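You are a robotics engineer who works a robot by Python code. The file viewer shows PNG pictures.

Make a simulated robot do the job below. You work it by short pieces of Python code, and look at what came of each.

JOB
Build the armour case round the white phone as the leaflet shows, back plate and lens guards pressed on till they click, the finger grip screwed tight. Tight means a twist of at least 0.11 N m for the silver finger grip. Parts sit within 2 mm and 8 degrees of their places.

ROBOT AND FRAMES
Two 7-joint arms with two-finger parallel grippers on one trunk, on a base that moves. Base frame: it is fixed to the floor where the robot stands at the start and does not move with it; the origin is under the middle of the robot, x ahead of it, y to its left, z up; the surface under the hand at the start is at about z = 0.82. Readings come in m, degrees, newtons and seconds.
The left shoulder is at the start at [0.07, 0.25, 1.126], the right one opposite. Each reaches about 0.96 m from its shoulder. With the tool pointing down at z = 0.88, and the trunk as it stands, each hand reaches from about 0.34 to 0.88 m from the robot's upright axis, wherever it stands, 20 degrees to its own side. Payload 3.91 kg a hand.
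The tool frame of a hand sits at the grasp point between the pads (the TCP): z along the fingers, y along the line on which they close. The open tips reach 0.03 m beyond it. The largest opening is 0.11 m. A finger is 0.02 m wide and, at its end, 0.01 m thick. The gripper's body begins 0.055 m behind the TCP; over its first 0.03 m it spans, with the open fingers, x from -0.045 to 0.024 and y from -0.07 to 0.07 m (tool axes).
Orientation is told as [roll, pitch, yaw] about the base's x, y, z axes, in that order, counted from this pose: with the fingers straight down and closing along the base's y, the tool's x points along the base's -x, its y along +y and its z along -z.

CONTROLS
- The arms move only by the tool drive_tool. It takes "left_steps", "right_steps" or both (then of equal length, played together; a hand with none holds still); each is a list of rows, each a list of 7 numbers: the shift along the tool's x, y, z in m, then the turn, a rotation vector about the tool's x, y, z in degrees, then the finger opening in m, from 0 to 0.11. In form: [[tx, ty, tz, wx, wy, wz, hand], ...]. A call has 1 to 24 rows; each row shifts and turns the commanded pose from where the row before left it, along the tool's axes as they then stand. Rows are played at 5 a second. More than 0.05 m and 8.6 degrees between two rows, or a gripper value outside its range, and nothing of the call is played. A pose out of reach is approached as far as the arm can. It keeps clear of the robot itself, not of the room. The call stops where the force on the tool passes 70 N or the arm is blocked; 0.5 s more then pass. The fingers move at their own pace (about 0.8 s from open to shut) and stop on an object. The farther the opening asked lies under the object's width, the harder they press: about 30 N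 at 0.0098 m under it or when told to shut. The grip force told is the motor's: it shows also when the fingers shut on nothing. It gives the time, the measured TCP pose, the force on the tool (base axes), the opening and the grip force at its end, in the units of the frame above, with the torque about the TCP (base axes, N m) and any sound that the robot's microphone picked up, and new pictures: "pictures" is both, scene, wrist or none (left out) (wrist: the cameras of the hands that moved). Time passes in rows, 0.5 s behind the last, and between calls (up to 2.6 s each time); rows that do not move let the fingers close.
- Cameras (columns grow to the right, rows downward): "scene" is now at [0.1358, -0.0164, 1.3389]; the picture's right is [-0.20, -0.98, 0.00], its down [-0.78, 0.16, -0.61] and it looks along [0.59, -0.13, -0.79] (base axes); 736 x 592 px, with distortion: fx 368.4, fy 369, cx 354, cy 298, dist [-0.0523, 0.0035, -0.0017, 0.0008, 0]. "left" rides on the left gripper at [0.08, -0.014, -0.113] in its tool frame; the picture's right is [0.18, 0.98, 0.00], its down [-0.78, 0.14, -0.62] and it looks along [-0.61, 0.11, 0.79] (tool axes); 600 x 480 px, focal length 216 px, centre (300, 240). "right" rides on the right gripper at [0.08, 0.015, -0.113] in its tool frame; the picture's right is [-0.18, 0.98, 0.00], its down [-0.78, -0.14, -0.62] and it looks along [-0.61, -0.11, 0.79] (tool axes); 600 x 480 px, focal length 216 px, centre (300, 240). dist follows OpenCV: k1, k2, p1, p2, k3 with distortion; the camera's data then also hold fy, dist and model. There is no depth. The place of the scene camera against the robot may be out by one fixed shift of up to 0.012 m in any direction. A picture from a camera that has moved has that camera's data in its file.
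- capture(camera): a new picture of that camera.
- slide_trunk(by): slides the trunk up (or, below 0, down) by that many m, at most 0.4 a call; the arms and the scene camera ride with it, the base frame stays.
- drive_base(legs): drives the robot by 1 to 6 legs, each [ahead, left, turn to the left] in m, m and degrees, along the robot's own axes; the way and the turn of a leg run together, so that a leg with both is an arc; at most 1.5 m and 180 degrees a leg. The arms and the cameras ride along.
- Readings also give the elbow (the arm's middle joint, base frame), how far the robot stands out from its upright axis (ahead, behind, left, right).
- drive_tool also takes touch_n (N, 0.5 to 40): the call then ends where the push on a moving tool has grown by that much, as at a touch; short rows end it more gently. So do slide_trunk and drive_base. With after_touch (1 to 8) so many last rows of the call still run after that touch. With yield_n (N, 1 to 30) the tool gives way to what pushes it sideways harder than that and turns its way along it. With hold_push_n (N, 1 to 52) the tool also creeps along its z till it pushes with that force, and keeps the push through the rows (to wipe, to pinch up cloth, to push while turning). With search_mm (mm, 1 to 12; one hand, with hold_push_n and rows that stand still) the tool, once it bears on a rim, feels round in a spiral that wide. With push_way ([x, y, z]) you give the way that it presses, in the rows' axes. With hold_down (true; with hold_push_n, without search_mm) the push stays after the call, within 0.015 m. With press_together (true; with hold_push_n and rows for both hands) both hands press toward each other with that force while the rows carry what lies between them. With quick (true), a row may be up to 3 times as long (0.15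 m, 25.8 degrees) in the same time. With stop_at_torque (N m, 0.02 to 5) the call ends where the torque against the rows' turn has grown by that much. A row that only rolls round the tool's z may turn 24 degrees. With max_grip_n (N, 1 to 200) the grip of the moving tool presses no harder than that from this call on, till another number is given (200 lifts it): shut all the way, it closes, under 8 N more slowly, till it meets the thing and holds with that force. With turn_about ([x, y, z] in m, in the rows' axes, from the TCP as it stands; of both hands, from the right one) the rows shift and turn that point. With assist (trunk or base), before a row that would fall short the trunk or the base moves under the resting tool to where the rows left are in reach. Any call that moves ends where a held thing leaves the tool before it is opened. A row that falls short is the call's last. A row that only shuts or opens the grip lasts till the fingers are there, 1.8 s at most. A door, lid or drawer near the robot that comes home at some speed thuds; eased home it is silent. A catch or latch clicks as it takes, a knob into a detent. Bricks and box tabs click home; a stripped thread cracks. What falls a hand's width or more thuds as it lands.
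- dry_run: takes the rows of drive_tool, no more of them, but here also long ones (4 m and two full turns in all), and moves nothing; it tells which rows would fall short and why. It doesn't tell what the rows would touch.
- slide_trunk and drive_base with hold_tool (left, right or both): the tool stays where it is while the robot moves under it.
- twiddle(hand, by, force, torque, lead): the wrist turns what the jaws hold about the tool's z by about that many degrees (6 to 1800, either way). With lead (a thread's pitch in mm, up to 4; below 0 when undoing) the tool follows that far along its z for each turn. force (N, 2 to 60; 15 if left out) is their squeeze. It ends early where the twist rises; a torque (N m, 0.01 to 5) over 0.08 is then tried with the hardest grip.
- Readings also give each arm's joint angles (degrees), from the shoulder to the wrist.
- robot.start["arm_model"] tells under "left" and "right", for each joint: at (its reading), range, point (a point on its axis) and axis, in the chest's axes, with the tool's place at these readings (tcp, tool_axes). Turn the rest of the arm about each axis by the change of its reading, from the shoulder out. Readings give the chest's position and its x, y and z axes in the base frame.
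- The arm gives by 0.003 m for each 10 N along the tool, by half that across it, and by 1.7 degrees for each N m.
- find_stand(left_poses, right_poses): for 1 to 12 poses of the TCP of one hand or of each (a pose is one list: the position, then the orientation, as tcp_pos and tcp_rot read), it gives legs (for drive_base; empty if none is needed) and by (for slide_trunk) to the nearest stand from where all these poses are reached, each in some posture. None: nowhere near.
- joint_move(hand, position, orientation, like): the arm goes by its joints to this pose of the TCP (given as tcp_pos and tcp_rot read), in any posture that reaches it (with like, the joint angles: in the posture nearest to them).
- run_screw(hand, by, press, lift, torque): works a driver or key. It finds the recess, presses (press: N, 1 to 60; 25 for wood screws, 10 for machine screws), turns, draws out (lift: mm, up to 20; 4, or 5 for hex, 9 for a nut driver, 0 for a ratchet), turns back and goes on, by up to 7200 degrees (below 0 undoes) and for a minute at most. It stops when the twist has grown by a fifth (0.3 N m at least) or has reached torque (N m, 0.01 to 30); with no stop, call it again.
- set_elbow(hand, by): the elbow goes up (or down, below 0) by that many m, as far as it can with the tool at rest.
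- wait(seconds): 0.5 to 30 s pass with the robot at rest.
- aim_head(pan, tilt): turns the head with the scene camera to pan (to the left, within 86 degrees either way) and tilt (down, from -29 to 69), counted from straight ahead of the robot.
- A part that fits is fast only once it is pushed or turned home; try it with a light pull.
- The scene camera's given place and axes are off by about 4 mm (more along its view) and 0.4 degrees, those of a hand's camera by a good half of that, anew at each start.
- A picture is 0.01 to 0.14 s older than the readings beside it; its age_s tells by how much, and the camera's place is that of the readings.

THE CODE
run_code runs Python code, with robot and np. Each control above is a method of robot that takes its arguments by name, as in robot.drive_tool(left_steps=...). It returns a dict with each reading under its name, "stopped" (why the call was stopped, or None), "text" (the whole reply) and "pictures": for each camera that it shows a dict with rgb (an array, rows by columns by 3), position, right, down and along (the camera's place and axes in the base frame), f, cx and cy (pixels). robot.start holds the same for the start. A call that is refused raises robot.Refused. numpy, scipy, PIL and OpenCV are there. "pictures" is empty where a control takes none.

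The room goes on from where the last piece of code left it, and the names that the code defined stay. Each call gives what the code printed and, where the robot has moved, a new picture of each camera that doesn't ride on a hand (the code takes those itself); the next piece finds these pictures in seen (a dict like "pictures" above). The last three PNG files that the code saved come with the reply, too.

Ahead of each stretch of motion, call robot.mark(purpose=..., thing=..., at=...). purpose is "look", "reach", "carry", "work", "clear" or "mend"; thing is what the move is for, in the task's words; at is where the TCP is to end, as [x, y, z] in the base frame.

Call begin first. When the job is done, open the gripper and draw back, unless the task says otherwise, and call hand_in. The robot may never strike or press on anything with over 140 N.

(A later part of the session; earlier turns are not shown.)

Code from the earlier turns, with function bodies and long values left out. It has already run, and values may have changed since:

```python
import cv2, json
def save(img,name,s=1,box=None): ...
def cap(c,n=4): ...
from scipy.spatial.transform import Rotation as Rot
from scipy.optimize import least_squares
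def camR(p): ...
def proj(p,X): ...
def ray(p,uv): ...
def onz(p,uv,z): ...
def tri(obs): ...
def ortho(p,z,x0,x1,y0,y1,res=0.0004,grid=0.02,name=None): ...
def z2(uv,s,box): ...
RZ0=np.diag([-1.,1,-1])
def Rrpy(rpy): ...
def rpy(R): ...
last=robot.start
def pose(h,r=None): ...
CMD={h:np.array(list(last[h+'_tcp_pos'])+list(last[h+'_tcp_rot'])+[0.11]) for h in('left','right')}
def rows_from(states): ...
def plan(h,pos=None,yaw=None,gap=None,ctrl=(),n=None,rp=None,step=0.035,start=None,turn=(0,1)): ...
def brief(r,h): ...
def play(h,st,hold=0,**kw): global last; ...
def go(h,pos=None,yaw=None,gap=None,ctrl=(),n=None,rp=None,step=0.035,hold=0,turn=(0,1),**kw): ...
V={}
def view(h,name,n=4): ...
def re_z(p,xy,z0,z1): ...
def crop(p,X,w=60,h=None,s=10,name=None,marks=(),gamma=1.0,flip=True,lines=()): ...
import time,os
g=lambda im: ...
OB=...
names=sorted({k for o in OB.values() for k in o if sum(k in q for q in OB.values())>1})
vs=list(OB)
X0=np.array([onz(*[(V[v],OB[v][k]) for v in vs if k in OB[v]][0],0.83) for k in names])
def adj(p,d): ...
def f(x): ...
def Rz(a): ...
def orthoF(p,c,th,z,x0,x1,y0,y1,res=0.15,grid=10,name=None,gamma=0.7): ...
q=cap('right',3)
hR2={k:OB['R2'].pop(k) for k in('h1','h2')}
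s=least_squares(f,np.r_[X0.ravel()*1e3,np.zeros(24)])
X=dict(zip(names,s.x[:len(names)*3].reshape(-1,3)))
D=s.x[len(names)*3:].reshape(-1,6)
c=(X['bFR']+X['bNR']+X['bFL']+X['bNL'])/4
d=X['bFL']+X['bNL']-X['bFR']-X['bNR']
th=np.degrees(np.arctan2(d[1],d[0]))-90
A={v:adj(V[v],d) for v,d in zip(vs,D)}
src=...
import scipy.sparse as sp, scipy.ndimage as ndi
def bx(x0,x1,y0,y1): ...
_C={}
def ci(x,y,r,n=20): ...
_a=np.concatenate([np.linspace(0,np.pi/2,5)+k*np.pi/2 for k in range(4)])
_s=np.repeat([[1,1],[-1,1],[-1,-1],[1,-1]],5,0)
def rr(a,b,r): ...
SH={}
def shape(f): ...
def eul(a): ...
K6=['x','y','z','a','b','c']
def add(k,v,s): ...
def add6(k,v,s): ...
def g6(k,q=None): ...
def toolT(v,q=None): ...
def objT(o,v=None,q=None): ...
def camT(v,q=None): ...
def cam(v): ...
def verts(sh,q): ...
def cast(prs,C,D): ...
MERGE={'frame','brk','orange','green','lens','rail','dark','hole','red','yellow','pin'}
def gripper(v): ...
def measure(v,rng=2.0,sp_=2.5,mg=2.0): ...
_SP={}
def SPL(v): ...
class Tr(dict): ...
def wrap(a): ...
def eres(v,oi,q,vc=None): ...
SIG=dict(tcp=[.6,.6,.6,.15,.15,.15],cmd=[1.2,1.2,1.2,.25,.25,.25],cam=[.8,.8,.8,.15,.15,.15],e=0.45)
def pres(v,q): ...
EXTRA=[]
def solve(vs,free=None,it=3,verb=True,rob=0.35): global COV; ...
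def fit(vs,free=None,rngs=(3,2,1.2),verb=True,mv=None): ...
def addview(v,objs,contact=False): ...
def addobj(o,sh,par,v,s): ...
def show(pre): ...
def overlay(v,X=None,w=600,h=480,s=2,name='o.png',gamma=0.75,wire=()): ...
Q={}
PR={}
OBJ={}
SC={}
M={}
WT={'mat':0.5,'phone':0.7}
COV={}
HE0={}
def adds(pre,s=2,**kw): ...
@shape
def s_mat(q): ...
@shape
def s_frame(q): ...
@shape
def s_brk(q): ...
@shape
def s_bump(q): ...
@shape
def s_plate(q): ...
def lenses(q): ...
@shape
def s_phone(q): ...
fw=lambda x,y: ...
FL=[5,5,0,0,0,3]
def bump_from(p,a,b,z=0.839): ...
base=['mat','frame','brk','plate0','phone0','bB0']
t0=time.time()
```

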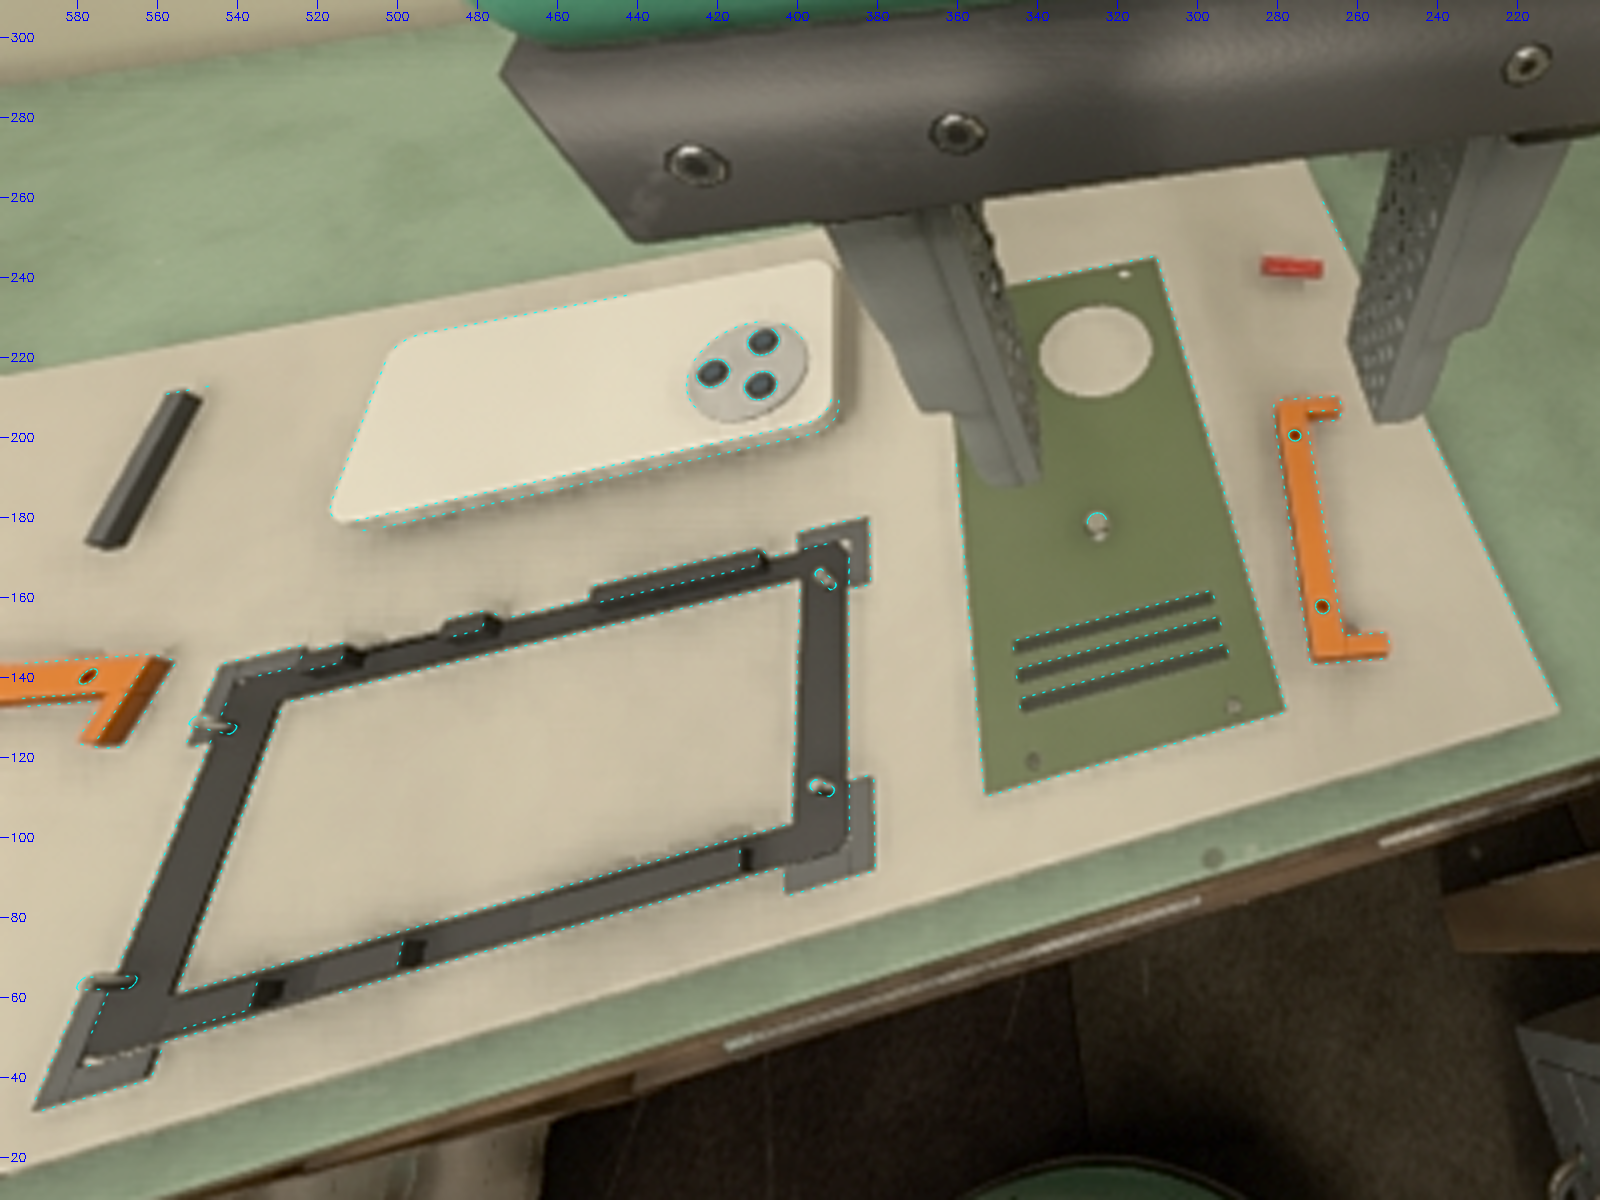

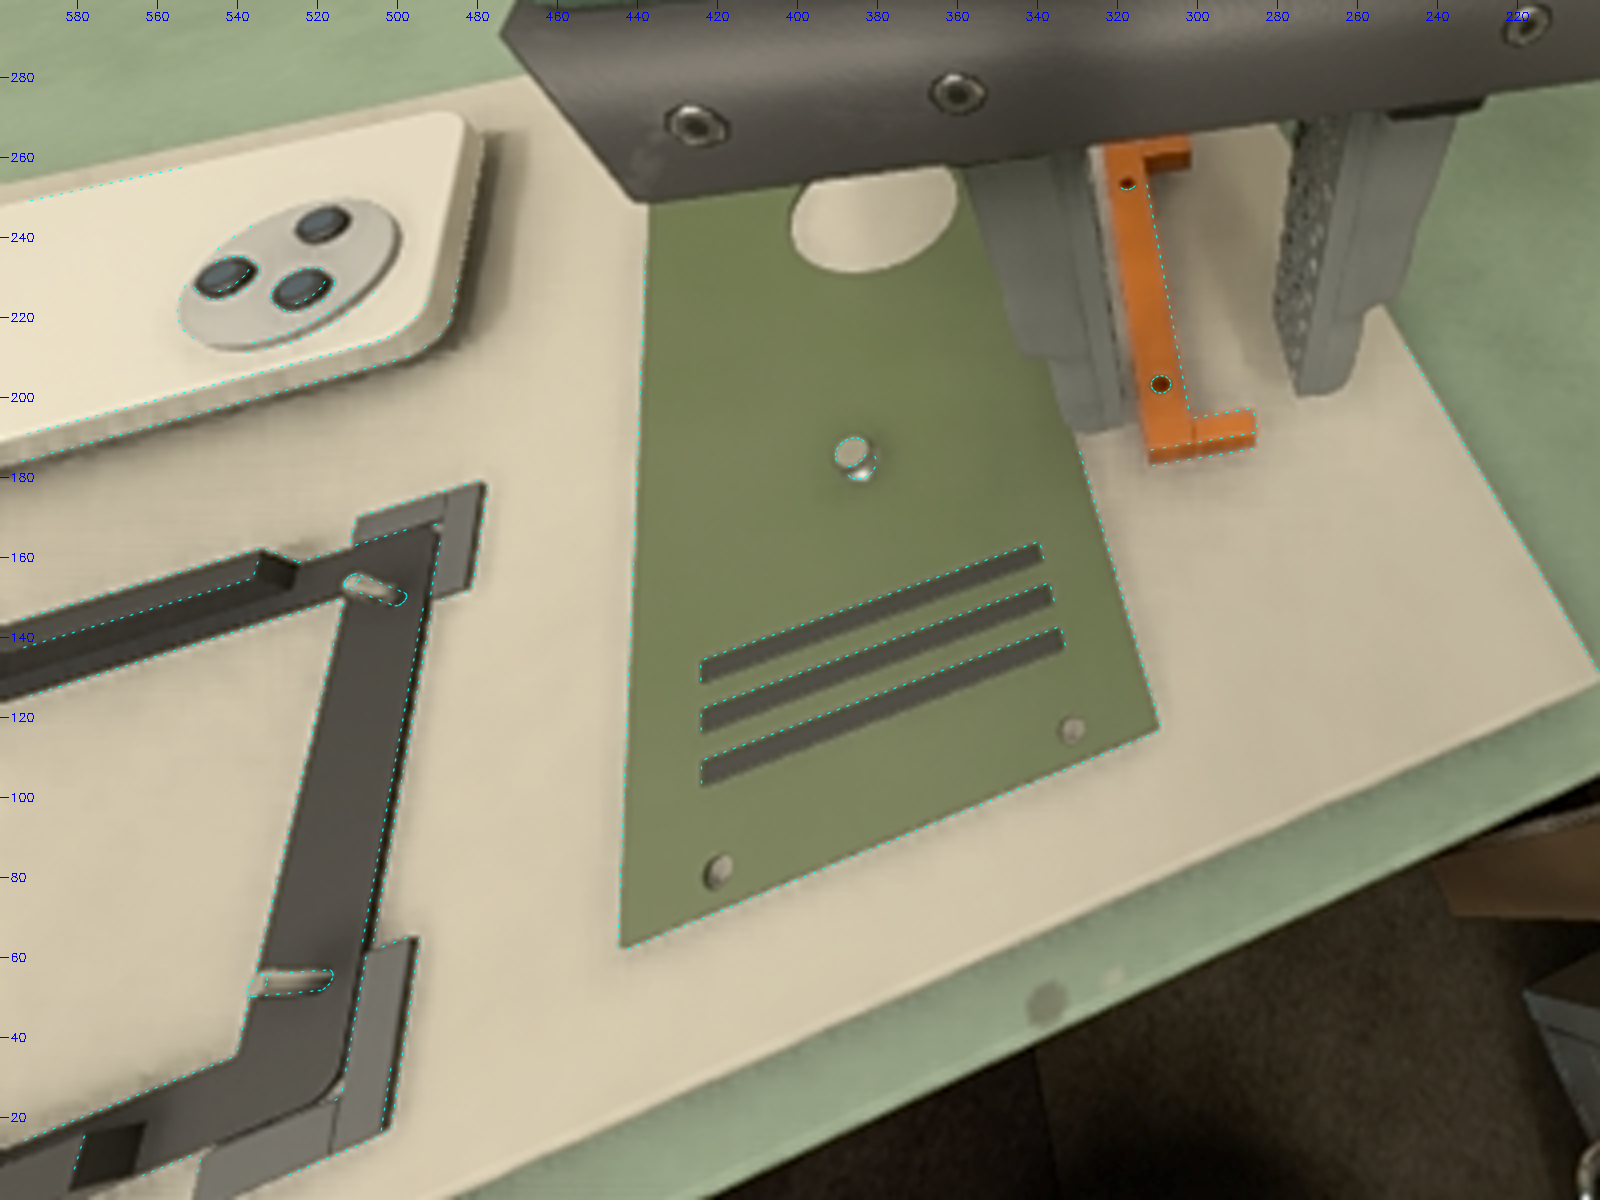

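```python
src=open('ba.py').read()
src=src.replace("out=[(R,t,bx(-26,46,-78,78),53,100,'occ')]","out=[]")
src=src.replace("(R,t,bx(-10.5,10.5,s*g,s*(g+11)),-30.5,-8,'occ'),(R,t,bx(-11.5,11.5,s*g,s*(g+15)),-11,56,'occ')]","(R,t,bx(-10.3,10.3,s*(g+4.5),s*(g+11.5)),-30.5,-8,'occ'),(R,t,bx(-12,12,s*(g+4.5),s*(g+15)),-11,56,'occ'),(R,t,bx(-11,11,s*g,s*(g+6)),15,56,'occ')]")
src=src.replace("i,s,d=cast(prs,C,D); return","i,s,d=cast(prs,C,D); i=np.where(BM[V[v]['hand']][np.clip(x[:,1].astype(int),0,479),np.clip(x[:,0].astype(int),0,599)]>0,len(prs)-1,i); return")
src=src.replace("    if par=='world': return","    if par in('f+','f-'):\n        Rp,tp=toolT(v,q); Rp=Rp@np.diag([1,1,1] if par=='f+' else [-1,-1,1]); return Rp,tp+Rp@[0,V[v]['gap']*500+q[v+'.g'],0]\n    if par=='world': return")
src=src.replace("SC[v]=list(objs)","SC[v]=list(objs)+['fp','fm']; add(v+'.g',0,0.1)")
src=src.replace("'yellow','pin'}","'yellow','pin','pad'}")
open('ba.py','w').write(src); _SH=dict(SH); exec(src); SH.update(_SH)
pol=np.array([(385,556),(298,453),(305,430),(280,410),(122,190),(140,140),(295,52),(415,52),(395,-5),(1055,-5),(1045,35),(1255,90),(1268,140),(1150,330),(1125,352),(1136,365),(1068,468)],float)
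pol=np.c_[599.5-pol[:,0]/2.4,479.5-pol[:,1]/2.4]
BM={}
m=np.zeros((480,600),np.uint8); cv2.fillPoly(m,[np.round(pol).astype(np.int32)],1); BM['right']=cv2.dilate(m,np.ones((3,3),np.uint8)); BM['left']=cv2.dilate(m[:,::-1].copy(),np.ones((7,7),np.uint8))
adds('G',a=(10,1),d=(0.8,1),z=(30,0.4))
@shape
def s_pad(q): return [(bx(-q['G.a'],q['G.a'],q['G.d'],5),-q['G.z'],16,'pad')]
addobj('fp','pad','f+',[0]*6,[0]*6); addobj('fm','pad','f-',[0]*6,[0]*6); WT['pad']=0.4
for v in vs: SC[v]=SC[v]+['fp','fm']; add(v+'.g',0,0.1)
add('m.w',118,3); addobj('mat','mat','world',list(g6('frame')[:2]+Rz(-11.07)[:2,0]*60.8)+[0,0,0,-11.07],FL)
fit(vs,rngs=(3,3,2,1.2))
show(['zm','m.','G.','he','co','cm','bA1','R2'])
save(np.vstack([overlay('R1',X=[300,220],w=200,h=90,s=7),overlay('R2',X=[300,220],w=200,h=90,s=7)]),'a.png')
save(np.vstack([overlay('R0',X=[300,220],w=200,h=90,s=7),overlay('L0',X=[300,220],w=200,h=90,s=7)]),'b.png')
save(np.hstack([(V[v]['rgb']*(1-0.4*BM[V[v]['hand']][...,None])).astype(np.uint8) for v in('L0','R0')]),'c.png',1.3)
```

```text
R2 mat:88/0.06 frame:294/0.08 brk:88/0.06 plate0:301/0.06 phone0:287/0.12 bA1:82/0.09 fp:1/0.03 fm:22/0.10
R1 mat:105/0.05 frame:417/0.07 brk:79/0.08 plate0:198/0.06 phone0:240/0.07 bB0:67/0.09 bA0:95/0.10 fp:18/0.38 fm:22/0.07
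R0 mat:133/0.06 frame:140/0.09 brk:38/0.09 plate0:148/0.10 phone0:110/0.10 bB0:11/0.10 bA0:46/0.08 fp:22/0.10 fm:24/0.06
L0 mat:71/0.05 frame:212/0.07 brk:32/0.07 phone0:173/0.09 bB0:97/0.07 fp:24/0.06 fm:23/0.10
heleft.x=-80.99(0.62) heleft.y=-16.01(0.53) heleft.z=113.26(0.85) heleft.a=-0.12(0.14) heleft.b=0.06(0.17) heleft.c=0.10(0.13) coleft.x=-0.96(1.04) coleft.y=1.43(0.99) coleft.z=-0.41(1.14) coleft.a=0.12(0.16) coleft.b=-0.20(0.19) coleft.c=-0.14(0.16) cmleft.x=-0.03(0.80) cmleft.y=-0.06(0.80) cmleft.z=-0.00(0.80) cmleft.a=-0.00(0.16) cmleft.b=0.00(0.16) cmleft.c=0.01(0.16) heright.x=-79.69(0.53) heright.y=15.07(0.34) heright.z=113.09(0.84) heright.a=0.05(0.10) heright.b=0.07(0.11) heright.c=-0.13(0.11) coright.x=-0.30(0.71) coright.y=-0.21(0.61) coright.z=-0.67(0.95) coright.a=-0.09(0.11) coright.b=-0.03(0.11) coright.c=0.11(0.12) cmright.x=-0.64(0.61) cmright.y=-0.42(0.61) cmright.z=-0.04(0.61) cmright.a=0.08(0.13) cmright.b=-0.05(0.13) cmright.c=0.07(0.13) zm=832.73(1.02) m.w=118.37(2.58) m.l=278.31(0.48) m.t=8.00(4.00) bA1.x=465.03(0.63) bA1.y=-339.95(0.52) bA1.z=0.00(0.00) bA1.a=0.00(0.00) bA1.b=0.00(0.00) bA1.c=-21.02(0.22) R2.x=431.05(0.39) R2.y=-335.20(0.38) R2.z=884.71(0.39) R2.a=0.19(0.09) R2.b=-0.04(0.09) R2.c=-20.66(0.08) G.a=9.71(0.23) G.d=0.63(0.25) G.z=30.08(0.39) R2.g=0.01(0.09)
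at 4 s; pictures: o.png, b.png, c.png
```

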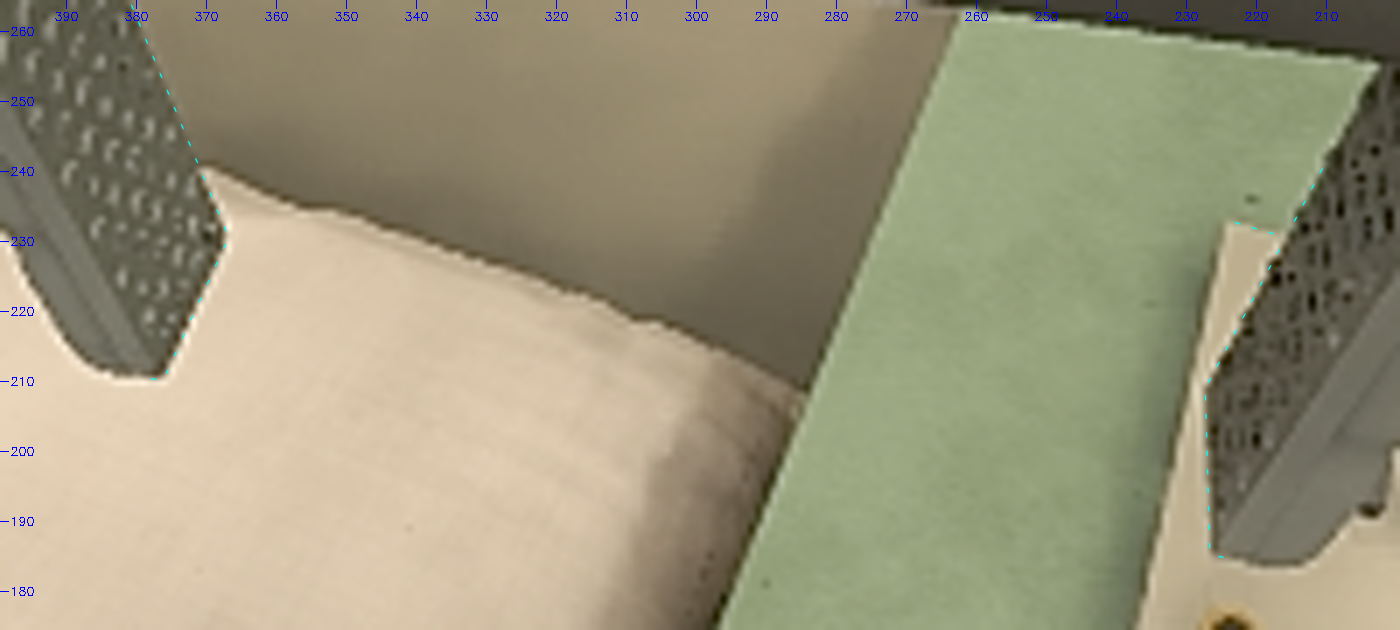

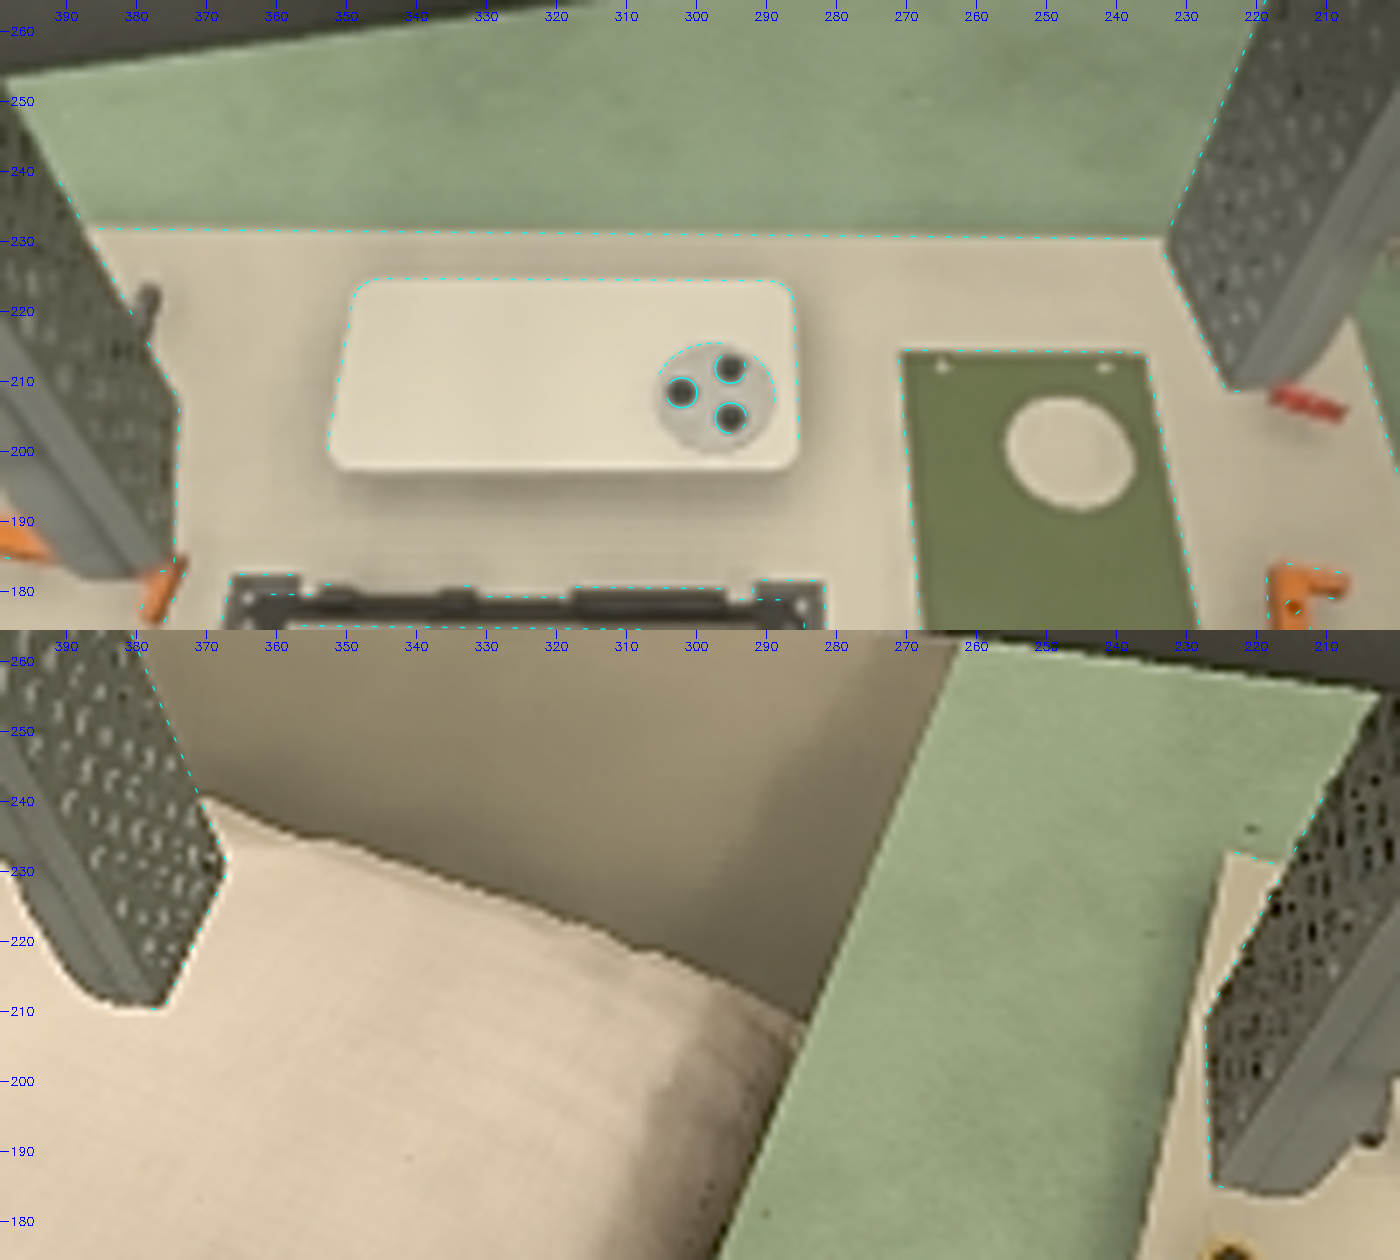

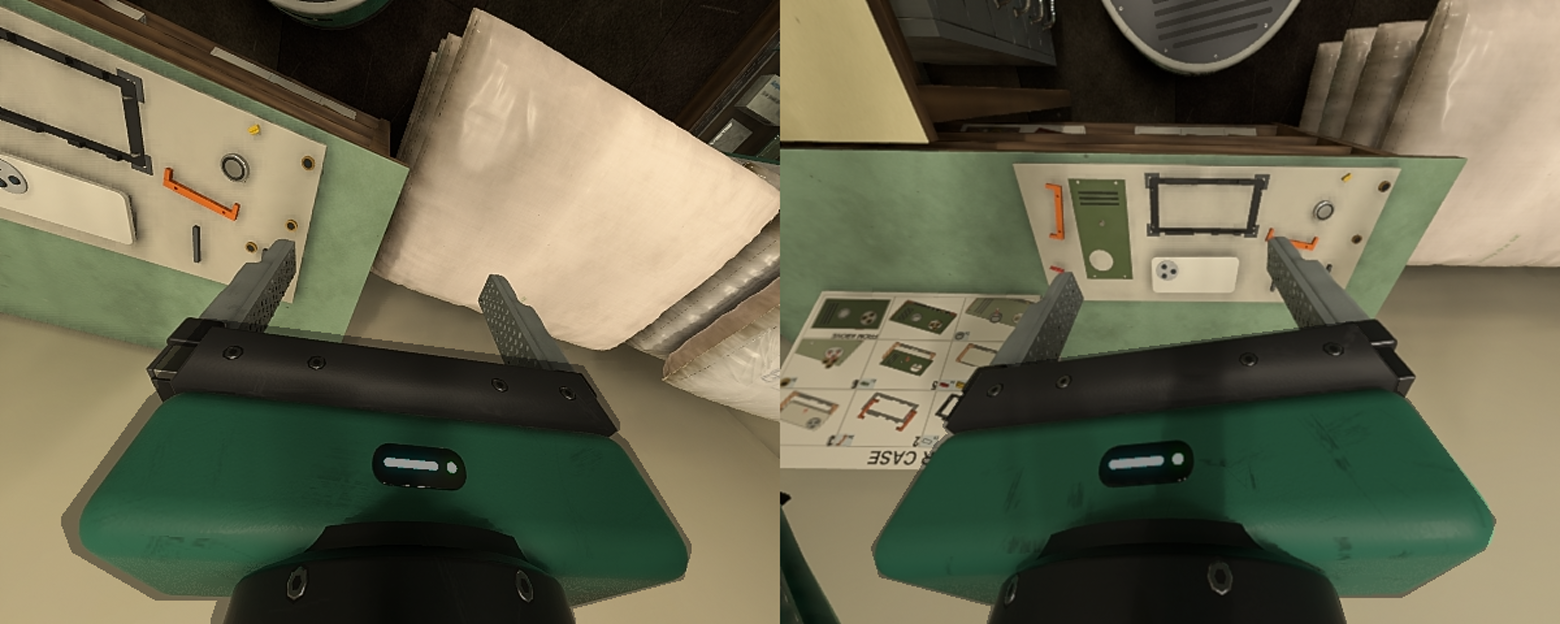

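```python
OFF={'left':np.zeros(6),'right':np.zeros(6)}
def setoff(v):
    p=V[v]; d=g6(v)-np.r_[p['cmd'][:3]*1e3,p['cmd'][3:6]]; d[3:]=wrap(d[3:]); OFF[p['hand']]=d
    print(v,'true',g6(v).round(2),'true-cmd',d.round(2),'true-read',np.r_[g6(v)[:3]-p['tcp']*1e3,wrap(g6(v)[3:]-p['rot'])].round(2))
def pl(h,pos,yaw=None,gap=None,ctrl=(),rp=(0,0),**kw):
    o=OFF[h]
    return plan(h,(np.array(pos,float)-o[:3])*1e-3,None if yaw is None else yaw-o[5],gap,[(np.array(x,float)-o[:3])*1e-3 for x in ctrl],rp=np.array(rp)-o[3:5],**kw)
def mv(h,pos,yaw=None,gap=None,ctrl=(),rp=(0,0),n=None,step=0.035,turn=(0,1),hold=0,**kw):
    return play(h,pl(h,pos,yaw,gap,ctrl,rp,n=n,step=step,turn=turn),hold,**kw)
def grip(h,g,n=1,**kw):
    st=np.array([CMD[h]]*(n+1)); st[1:,6]=g
    return play(h,st,**kw)
def look(h,v,objs,free=(),contact=False,full=False,n=5,rngs=(3,3,2,1.2)):
    view(h,v,n); addview(v,objs,contact)
    if v not in vs: vs.append(v)
    fit([v],set([v])|set(free),rngs,verb=not full)
    if full: solve(vs,None,2,1)
    if not contact: setoff(v)
    else: print(v,'true',g6(v).round(2))
def mark(purpose,thing,at): robot.mark(purpose=purpose,thing=thing,at=[round(float(a)*1e-3,4) for a in at])
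setoff('R2')
b=g6('bA1'); T=[b[0],b[1],865.0]
mark('reach','orange bumper',T)
mv('right',T,b[5],0.022,ctrl=[[b[0],b[1],884]],step=0.015)
look('right','R3',base+['bA1'],full=True); show(['zm','bA1','heright'])
overlay('R3',X=[330,200],w=260,h=200,s=5,name='a.png');
```

```text
R2 true [ 431.05 -335.2   884.71    0.19   -0.04  -20.66] true-cmd [-1.45 -1.2  -0.29  0.19 -0.04  0.14] true-read [ 0.05 -0.3  -0.09 -0.11  0.06 -0.06]
t 5.8 stop None | pos [0.4639, -0.3386, 0.866] rot [-0.3, 0.2, -21.1] F [0.5, -0.6, -0.5] M [0.02, 0.0, -0.02] gap 0.0235 grip 0.0
   extra {"right joints allow a turn about the tool's z of": [280.0, -60.0]}
   cmd [  0.4665  -0.3387   0.8653  -0.1949   0.0366 -21.1509   0.022 ] joints [81.1, 69.9, -91.2, 122.2, -97.9, 83.8, -106.1]
R3 tcp [ 0.4639 -0.3386  0.866 ] [ -0.3   0.2 -21.1] cam in tool [  79.1468   13.5049 -112.4967] along [-0.6066 -0.1115  0.7872] right [-0.1799  0.9837  0.0007]
R3 mat:155/0.05 frame:194/0.08 brk:54/0.10 plate0:432/0.07 phone0:292/0.11 bA1:153/0.09 fp:12/0.29 fm:18/0.28
R3 true [ 464.55 -339.35  866.57   -0.33    0.13  -21.14] true-cmd [-1.93 -0.6   1.29 -0.13  0.09  0.02] true-read [ 0.65 -0.75  0.57 -0.03 -0.07 -0.04]
heright.x=-79.53(0.48) heright.y=15.07(0.30) heright.z=113.14(0.79) heright.a=0.01(0.08) heright.b=0.05(0.09) heright.c=-0.16(0.10) zm=832.21(0.92) bA1.x=464.85(0.54) bA1.y=-339.69(0.42) bA1.z=0.00(0.00) bA1.a=0.00(0.00) bA1.b=0.00(0.00) bA1.c=-21.00(0.13)
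at 6 s; pictures: scene, a.png
```

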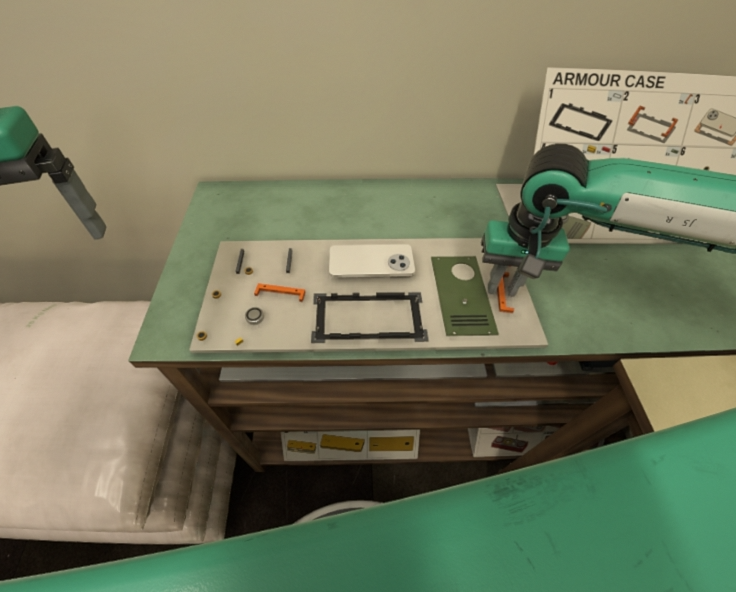

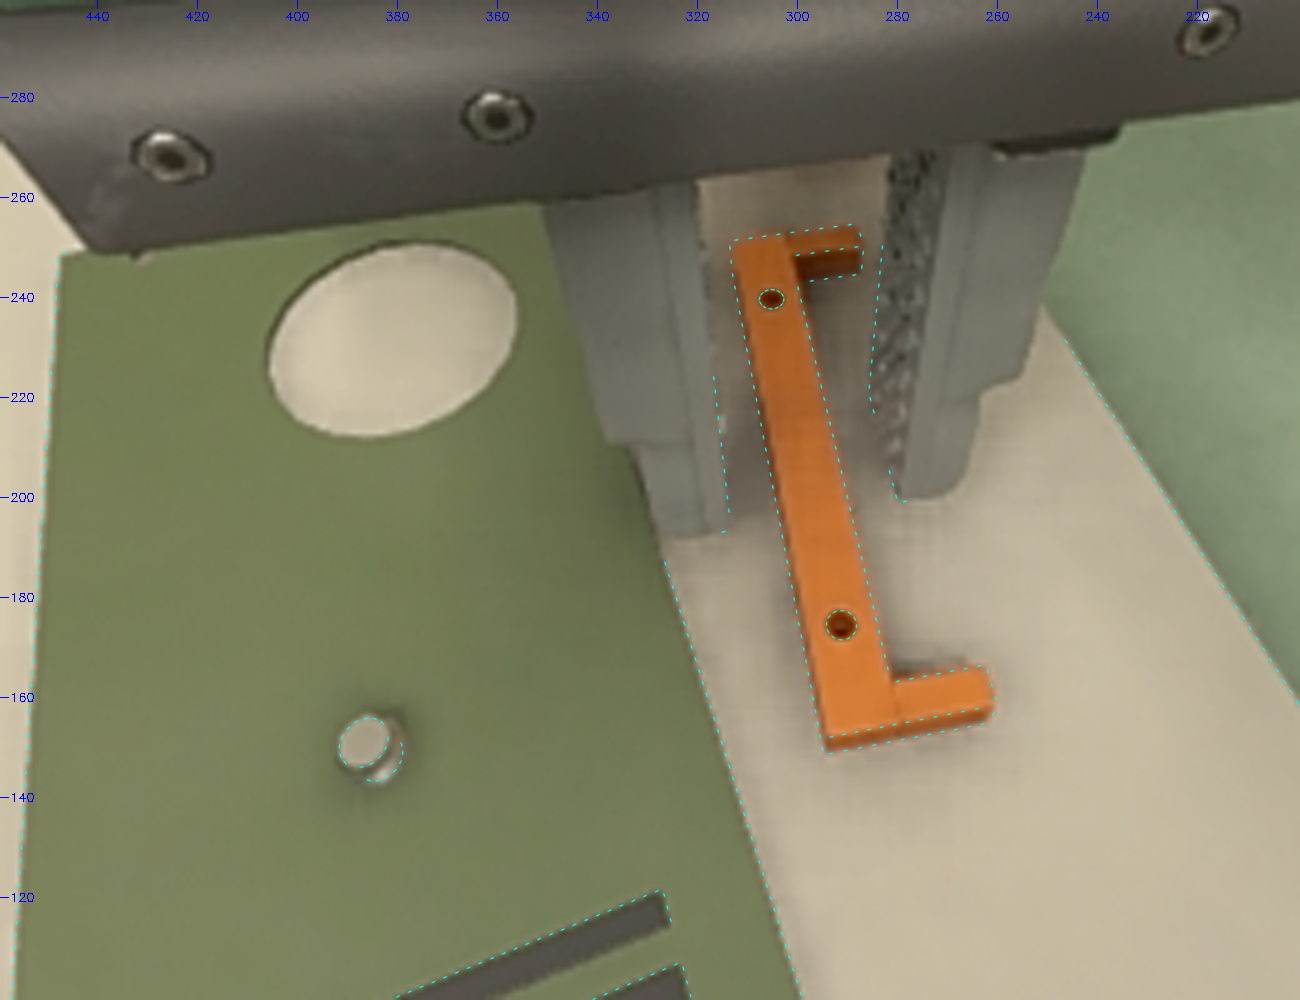

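```python
st=np.array([CMD['right']]*3); st[1:,2]-=0.0017; st[1,6]=0.015; st[2,6]=0.0
r=play('right',st,max_grip_n=25)
addobj('bA2','bump','world',g6('bA1'),[2,2,0.1,0.2,0.1,2])
look('right','R4',base+['bA2'],free=['bA2'],full=True); show(['zm','bA2','B.','heright'])
def rel(o,v,ref=None):
    R,t=objT(o,v); Rp,tp=toolT(v) if ref is None else objT(ref,v)
    return np.r_[Rp.T@(t-tp),Rot.from_matrix(Rp.T@R).as_euler('xyz',degrees=True)]
print(rel('bA2','R4'))
overlay('R4',X=[300,205],w=130,h=130,s=8,name='a.png');
```

```text
t 7.0 stop None | pos [0.4653, -0.3389, 0.8641] rot [-0.3, 0.1, -21.2] F [0.1, -0.3, 0.0] M [0.04, 0.02, -0.01] gap 0.0086 grip 21.6
   extra {"right joints allow a turn about the tool's z of": [280.0, -60.0]}
   cmd [  0.4665  -0.3387   0.8636  -0.1949   0.0366 -21.1509   0.    ] joints [80.9, 69.9, -91.2, 122.2, -98.2, 83.7, -106.0]
R4 tcp [ 0.4653 -0.3389  0.8641] [ -0.3   0.1 -21.2] cam in tool [  80.5757   14.9924 -113.9396] along [-0.6074 -0.109   0.7869] right [-0.1766  0.9843 -0.    ]
R4 mat:190/0.05 frame:192/0.07 brk:56/0.06 plate0:464/0.07 phone0:289/0.13 bA2:97/0.11 fp:13/0.34 fm:6/0.17
R4 true [ 464.87 -339.01  864.64   -0.31    0.06  -21.16] true-cmd [-1.6  -0.26  1.05 -0.12  0.02 -0.01] true-read [-0.43 -0.11  0.54 -0.01 -0.04  0.04]
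heright.x=-79.57(0.43) heright.y=14.98(0.27) heright.z=113.18(0.73) heright.a=0.01(0.08) heright.b=0.04(0.09) heright.c=-0.14(0.10) zm=832.06(0.83) B.W=41.72(0.10) B.o=4.98(0.10) B.i=4.74(0.10) B.leg=17.44(0.12) B.lw=5.17(0.08) B.h=7.59(0.13) B.r=2.04(0.06) bA2.x=465.26(0.46) bA2.y=-339.38(0.38) bA2.z=0.01(0.10) bA2.a=-0.01(0.20) bA2.b=-0.02(0.10) bA2.c=-21.26(0.20)
[  0.5279  -0.0225 -32.575    0.3009  -0.0718  -0.1038]
at 7 s; pictures: scene, a.png
```

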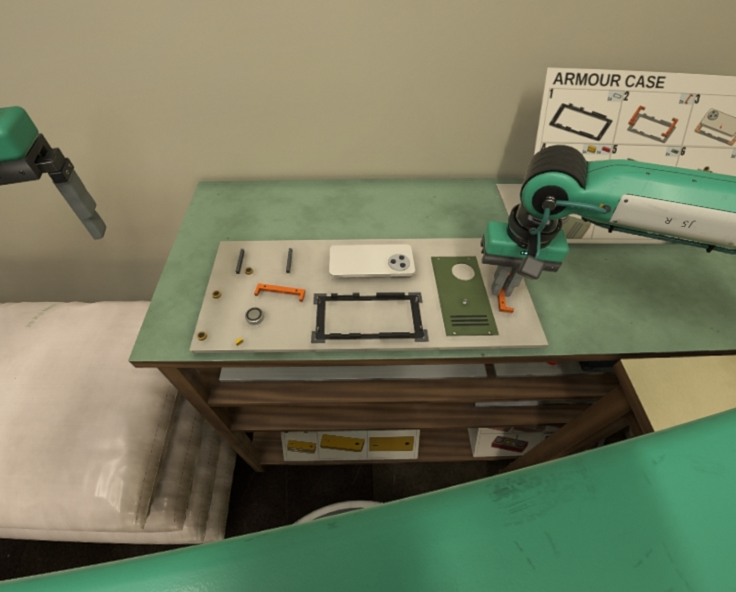

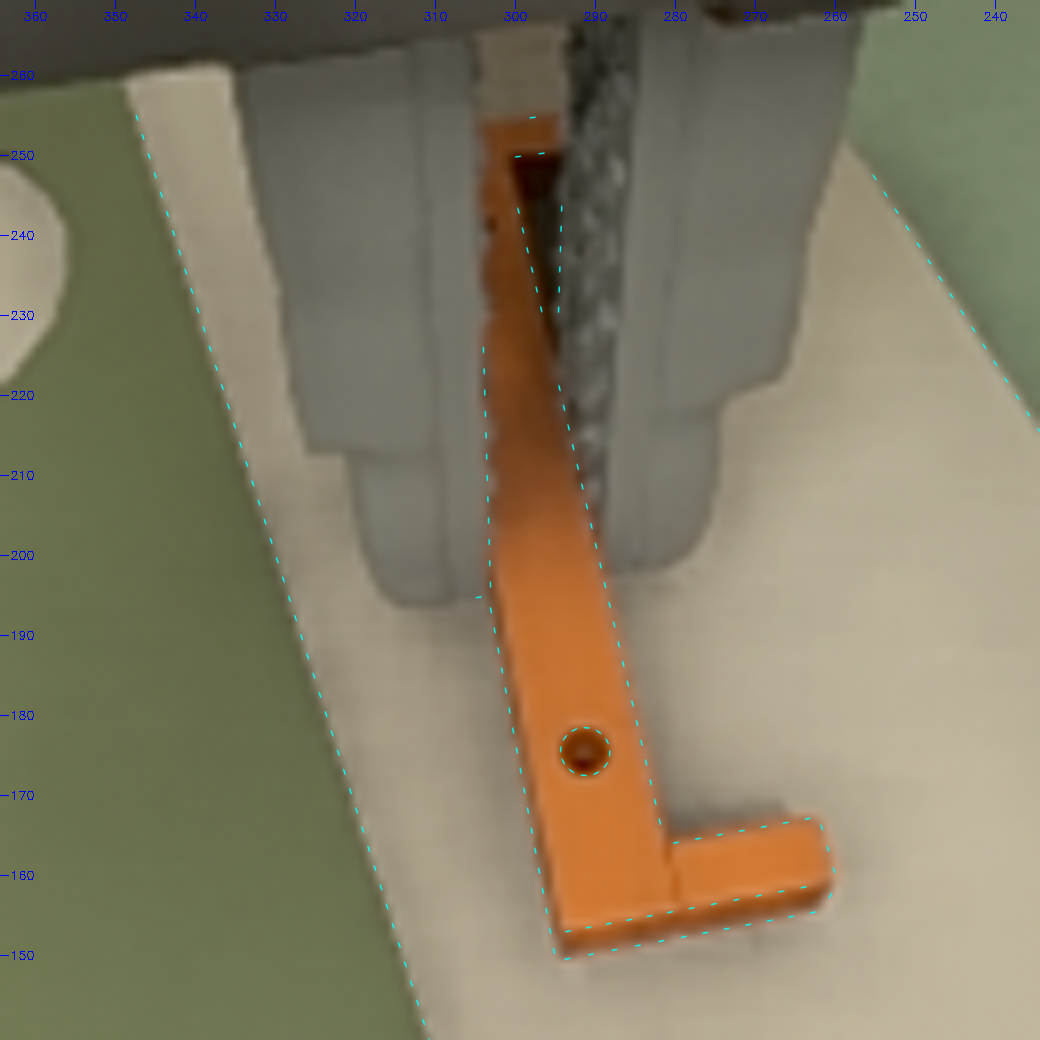

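```python
addobj('bAh','bump','tool',rel('bA2','R4'),[.3,.2,.15,.5,.3,.3])
def target(held,ref,a6,yaw_near=0):
    Rf,tf=objT(ref); a6=np.array(a6,float); R=Rf@eul(a6[3:]); t=Rf@a6[:3]+tf
    h=g6(held) if isinstance(held,str) else np.array(held,float); Rt=R@eul(h[3:]).T; e=Rot.from_matrix(Rt).as_euler('xyz',degrees=True); e[2]=yaw_near+wrap(e[2]-yaw_near)
    return t-Rt@h[:3],e
T,e=target('bAh','frame',[0,Q['F.py'],19,0,0,0]); print(T,e)
mark('carry','orange bumper to the left end of the frame',T-[0,0,17])
a=g6('R4')[:3]
mv('right',T,e[2],ctrl=[a+[0,0,75],T+[0,0,50]],rp=e[:2],hold=1)
look('right','R5',base+['bAh'],free=['bAh'],full=True); show(['zm','bAh','F.','heright'])
print(rel('bAh','R5','frame'))
overlay('R5',X=[300,170],w=400,h=260,s=4,name='a.png');
```

```text
[477.9664 -27.4524 883.6335] [ -0.3007   0.0723 -10.9283]
t 11.0 stop None | pos [0.4783, -0.0287, 0.8838] rot [-0.2, -0.1, -10.8] F [0.4, 0.1, 0.6] M [-0.03, 0.03, 0.01] gap 0.0086 grip 22.3
   extra {"right joints allow a turn about the tool's z of": [260.0, -90.0]}
   cmd [  0.4796  -0.0272   0.8826  -0.1835   0.0536 -10.9205   0.    ] joints [84.0, 24.5, -91.1, 112.2, -96.6, 88.9, -81.3]
R5 tcp [ 0.4783 -0.0287  0.8838] [ -0.2  -0.1 -10.8] cam in tool [  80.976    15.2717 -113.2955] along [-0.6046 -0.1099  0.7889] right [-0.1782  0.984   0.0006]
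R5 mat:220/0.07 frame:340/0.08 brk:60/0.08 plate0:251/0.07 bB0:155/0.11 bAh:96/0.15 fp:12/0.36 fm:6/0.15
R5 true [477.59 -28.47 884.22  -0.17  -0.01 -10.81] true-cmd [-1.98 -1.28  1.64  0.01 -0.06  0.11] true-read [-0.71  0.23  0.42  0.03  0.09 -0.01]
heright.x=-79.61(0.32) heright.y=15.02(0.23) heright.z=113.36(0.48) heright.a=0.02(0.06) heright.b=0.07(0.08) heright.c=-0.21(0.08) zm=831.93(0.51) F.W=41.92(0.06) F.L=84.82(0.09) F.w=32.96(0.05) F.l=70.95(0.08) F.t=2.18(0.04) F.wi=36.29(0.09) F.h=10.26(0.09) F.px=27.96(0.05) F.py=80.67(0.13) F.pr=1.05(0.03) F.ph=13.55(0.15) F.f1=61.55(0.49) F.f2=50.49(0.55) F.f3=25.37(0.61) F.f4=14.09(0.30) F.f5=-14.09(0.30) F.f6=-61.63(0.13) F.n1=61.84(0.39) F.n2=44.47(0.27) F.n3=31.56(0.34) F.n4=14.12(0.26) F.n5=-13.86(0.31) F.n6=-61.70(0.15) bAh.x=0.52(0.21) bAh.y=-0.10(0.13) bAh.z=-32.58(0.15) bAh.a=-0.11(0.44) bAh.b=-0.20(0.25) bAh.c=-0.10(0.18)
[-0.6037 79.3059 19.7174 -0.2832 -0.2042  0.194 ]
at 11 s; pictures: scene, a.png
```

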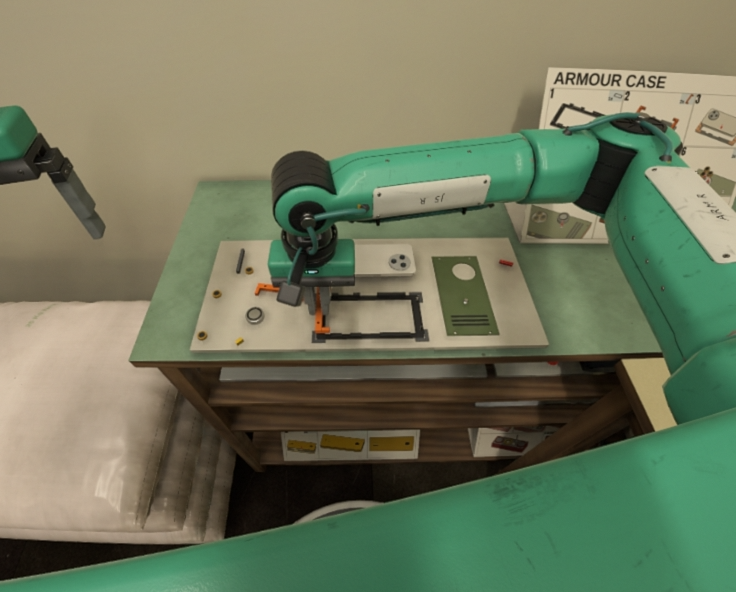

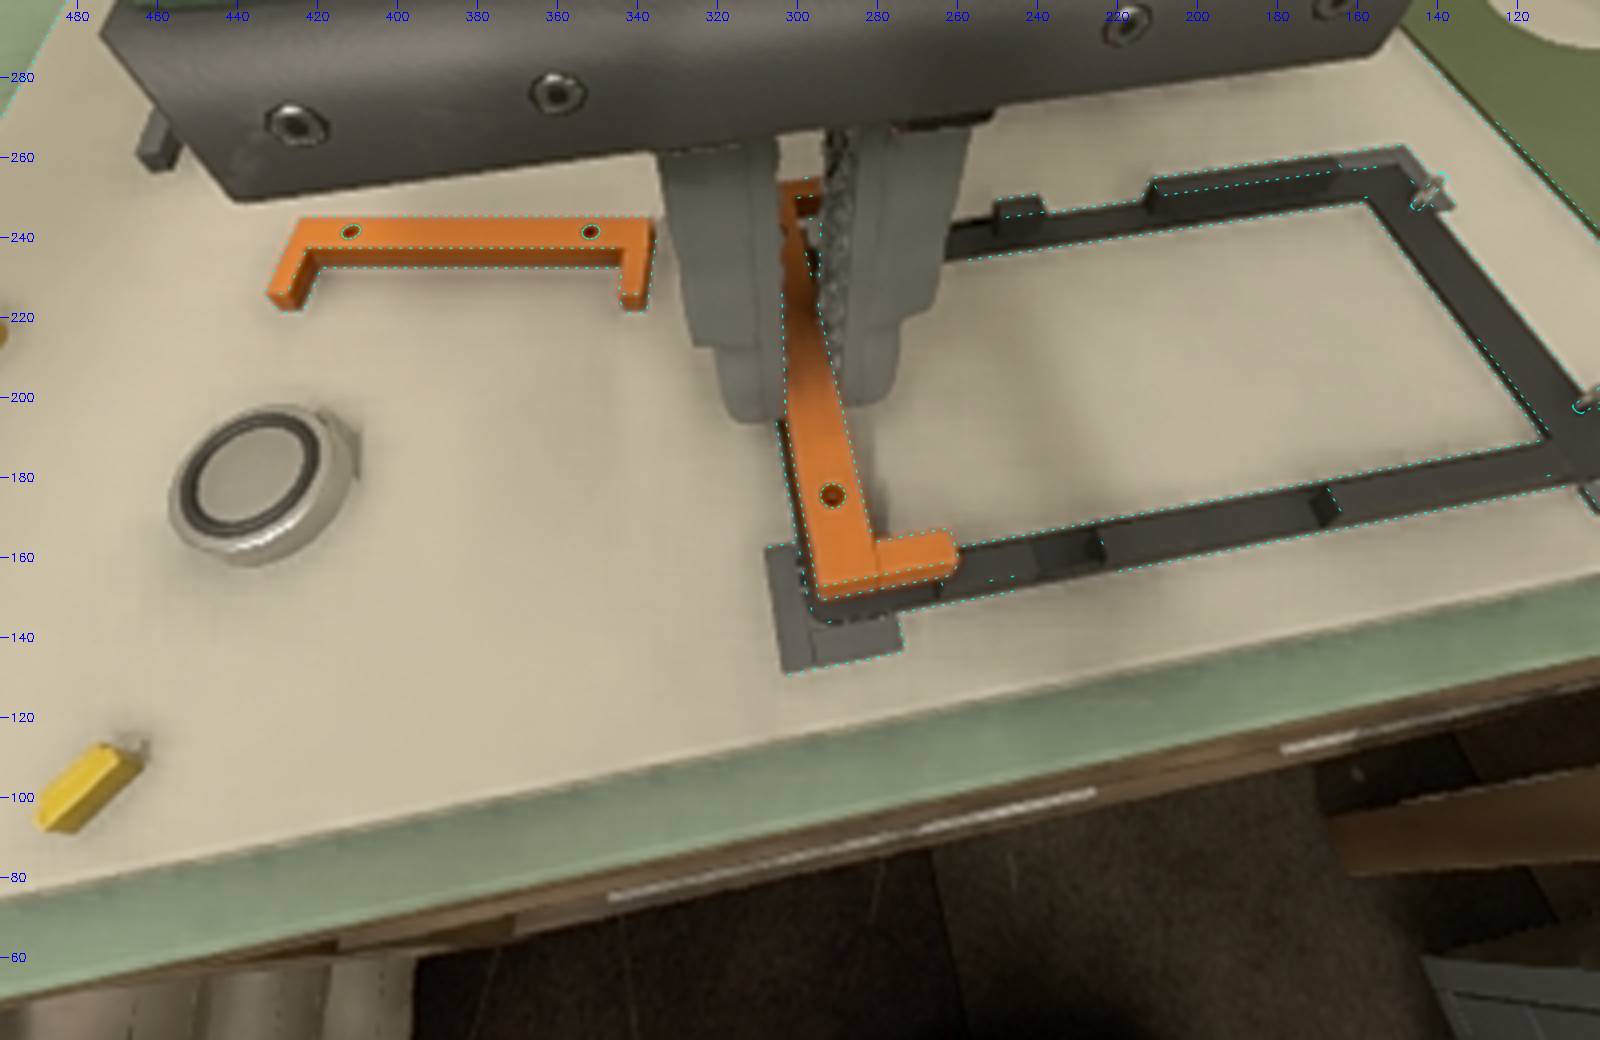

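```python
add('F.py',80.2,0.05)
T,e=target('bAh','frame',[0,80.2,14.8,0,0,0]); print(T,e)
mv('right',T,e[2],rp=[-0.1,0.1],n=2,hold=1)
look('right','R6',base+['bAh'],free=['bAh'],full=True,rngs=(2,1.2))
print(rel('bAh','R6','frame'))
```

```text
[478.4356 -27.8869 879.3072] [  0.1097   0.1979 -11.0052]
t 12.1 stop None | pos [0.4792, -0.0274, 0.8779] rot [-0.1, 0.2, -11.3] F [0.9, 0.4, 0.2] M [0.02, 0.0, 0.02] gap 0.0086 grip 21.9
   extra {"right joints allow a turn about the tool's z of": [260.0, -90.0]}
   cmd [  0.4804  -0.0266   0.8777  -0.1097   0.1595 -11.1135   0.    ] joints [83.5, 24.2, -91.3, 111.7, -97.0, 88.5, -81.1]
R6 tcp [ 0.4792 -0.0274  0.8779] [ -0.1   0.2 -11.3] cam in tool [  80.7252   15.9747 -114.147 ] along [-0.6051 -0.1102  0.7885] right [-0.1784  0.984   0.0007]
R6 mat:214/0.09 frame:363/0.08 brk:71/0.07 plate0:248/0.07 bB0:147/0.13 bAh:92/0.14 fp:13/0.33 fm:4/0.38
R6 true [479.13 -27.01 878.71  -0.27   0.18 -11.31] true-cmd [-1.28 -0.41  1.05 -0.16  0.02 -0.2 ] true-read [-0.07  0.39  0.81 -0.17 -0.02 -0.01]
[ 0.5038 81.1571 14.3244 -0.2914 -0.0444 -0.3076]
at 12 s; pictures: scene
```

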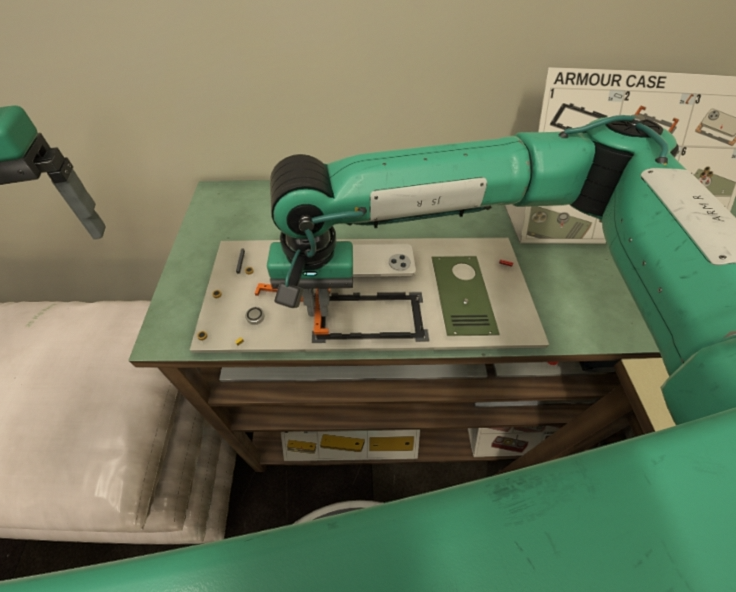

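```python
def wait(h,s=0.6):
    global last
    last=robot.wait(seconds=s); brief(last,h); return last
wait('right',1.0)
look('right','R7',base+['bAh'],free=['bAh'],full=True,rngs=(2,1.2))
print(rel('bAh','R7','frame'))
print(last['chest position'],last['chest axes'])
```

```text
t 13.1 stop None | pos [0.4787, -0.0272, 0.8784] rot [-0.1, 0.3, -11.3] F [-0.3, -0.4, -0.8] M [0.03, 0.0, 0.01] gap 0.0086 grip 22.3
   extra {'left_mean force': [0.11, 0.11, 0.16], 'right_mean force': [0.4, -0.03, -0.2]}
R7 tcp [ 0.4787 -0.0272  0.8784] [ -0.1   0.3 -11.3] cam in tool [  79.489    15.9563 -113.3134] along [-0.6043 -0.11    0.7892] right [-0.1773  0.9841  0.0014]
R7 mat:197/0.08 frame:360/0.08 brk:72/0.09 plate0:252/0.06 bB0:148/0.11 bAh:77/0.09 fp:13/0.37 fm:4/0.35
R7 true [478.98 -27.67 878.57  -0.09   0.34 -11.31] true-cmd [-1.44 -1.06  0.91  0.02  0.18 -0.19] true-read [ 0.28 -0.47  0.17  0.01  0.04 -0.01]
[ 0.4099 80.5109 14.2698 -0.0673  0.1235 -0.3248]
[0.0046, 0.0007, 1.1256] [[1.0, 0.0, -0.0039], [0.0, 1.0, -0.0008], [0.0039, 0.0008, 1.0]]
at 13 s; pictures: scene
```

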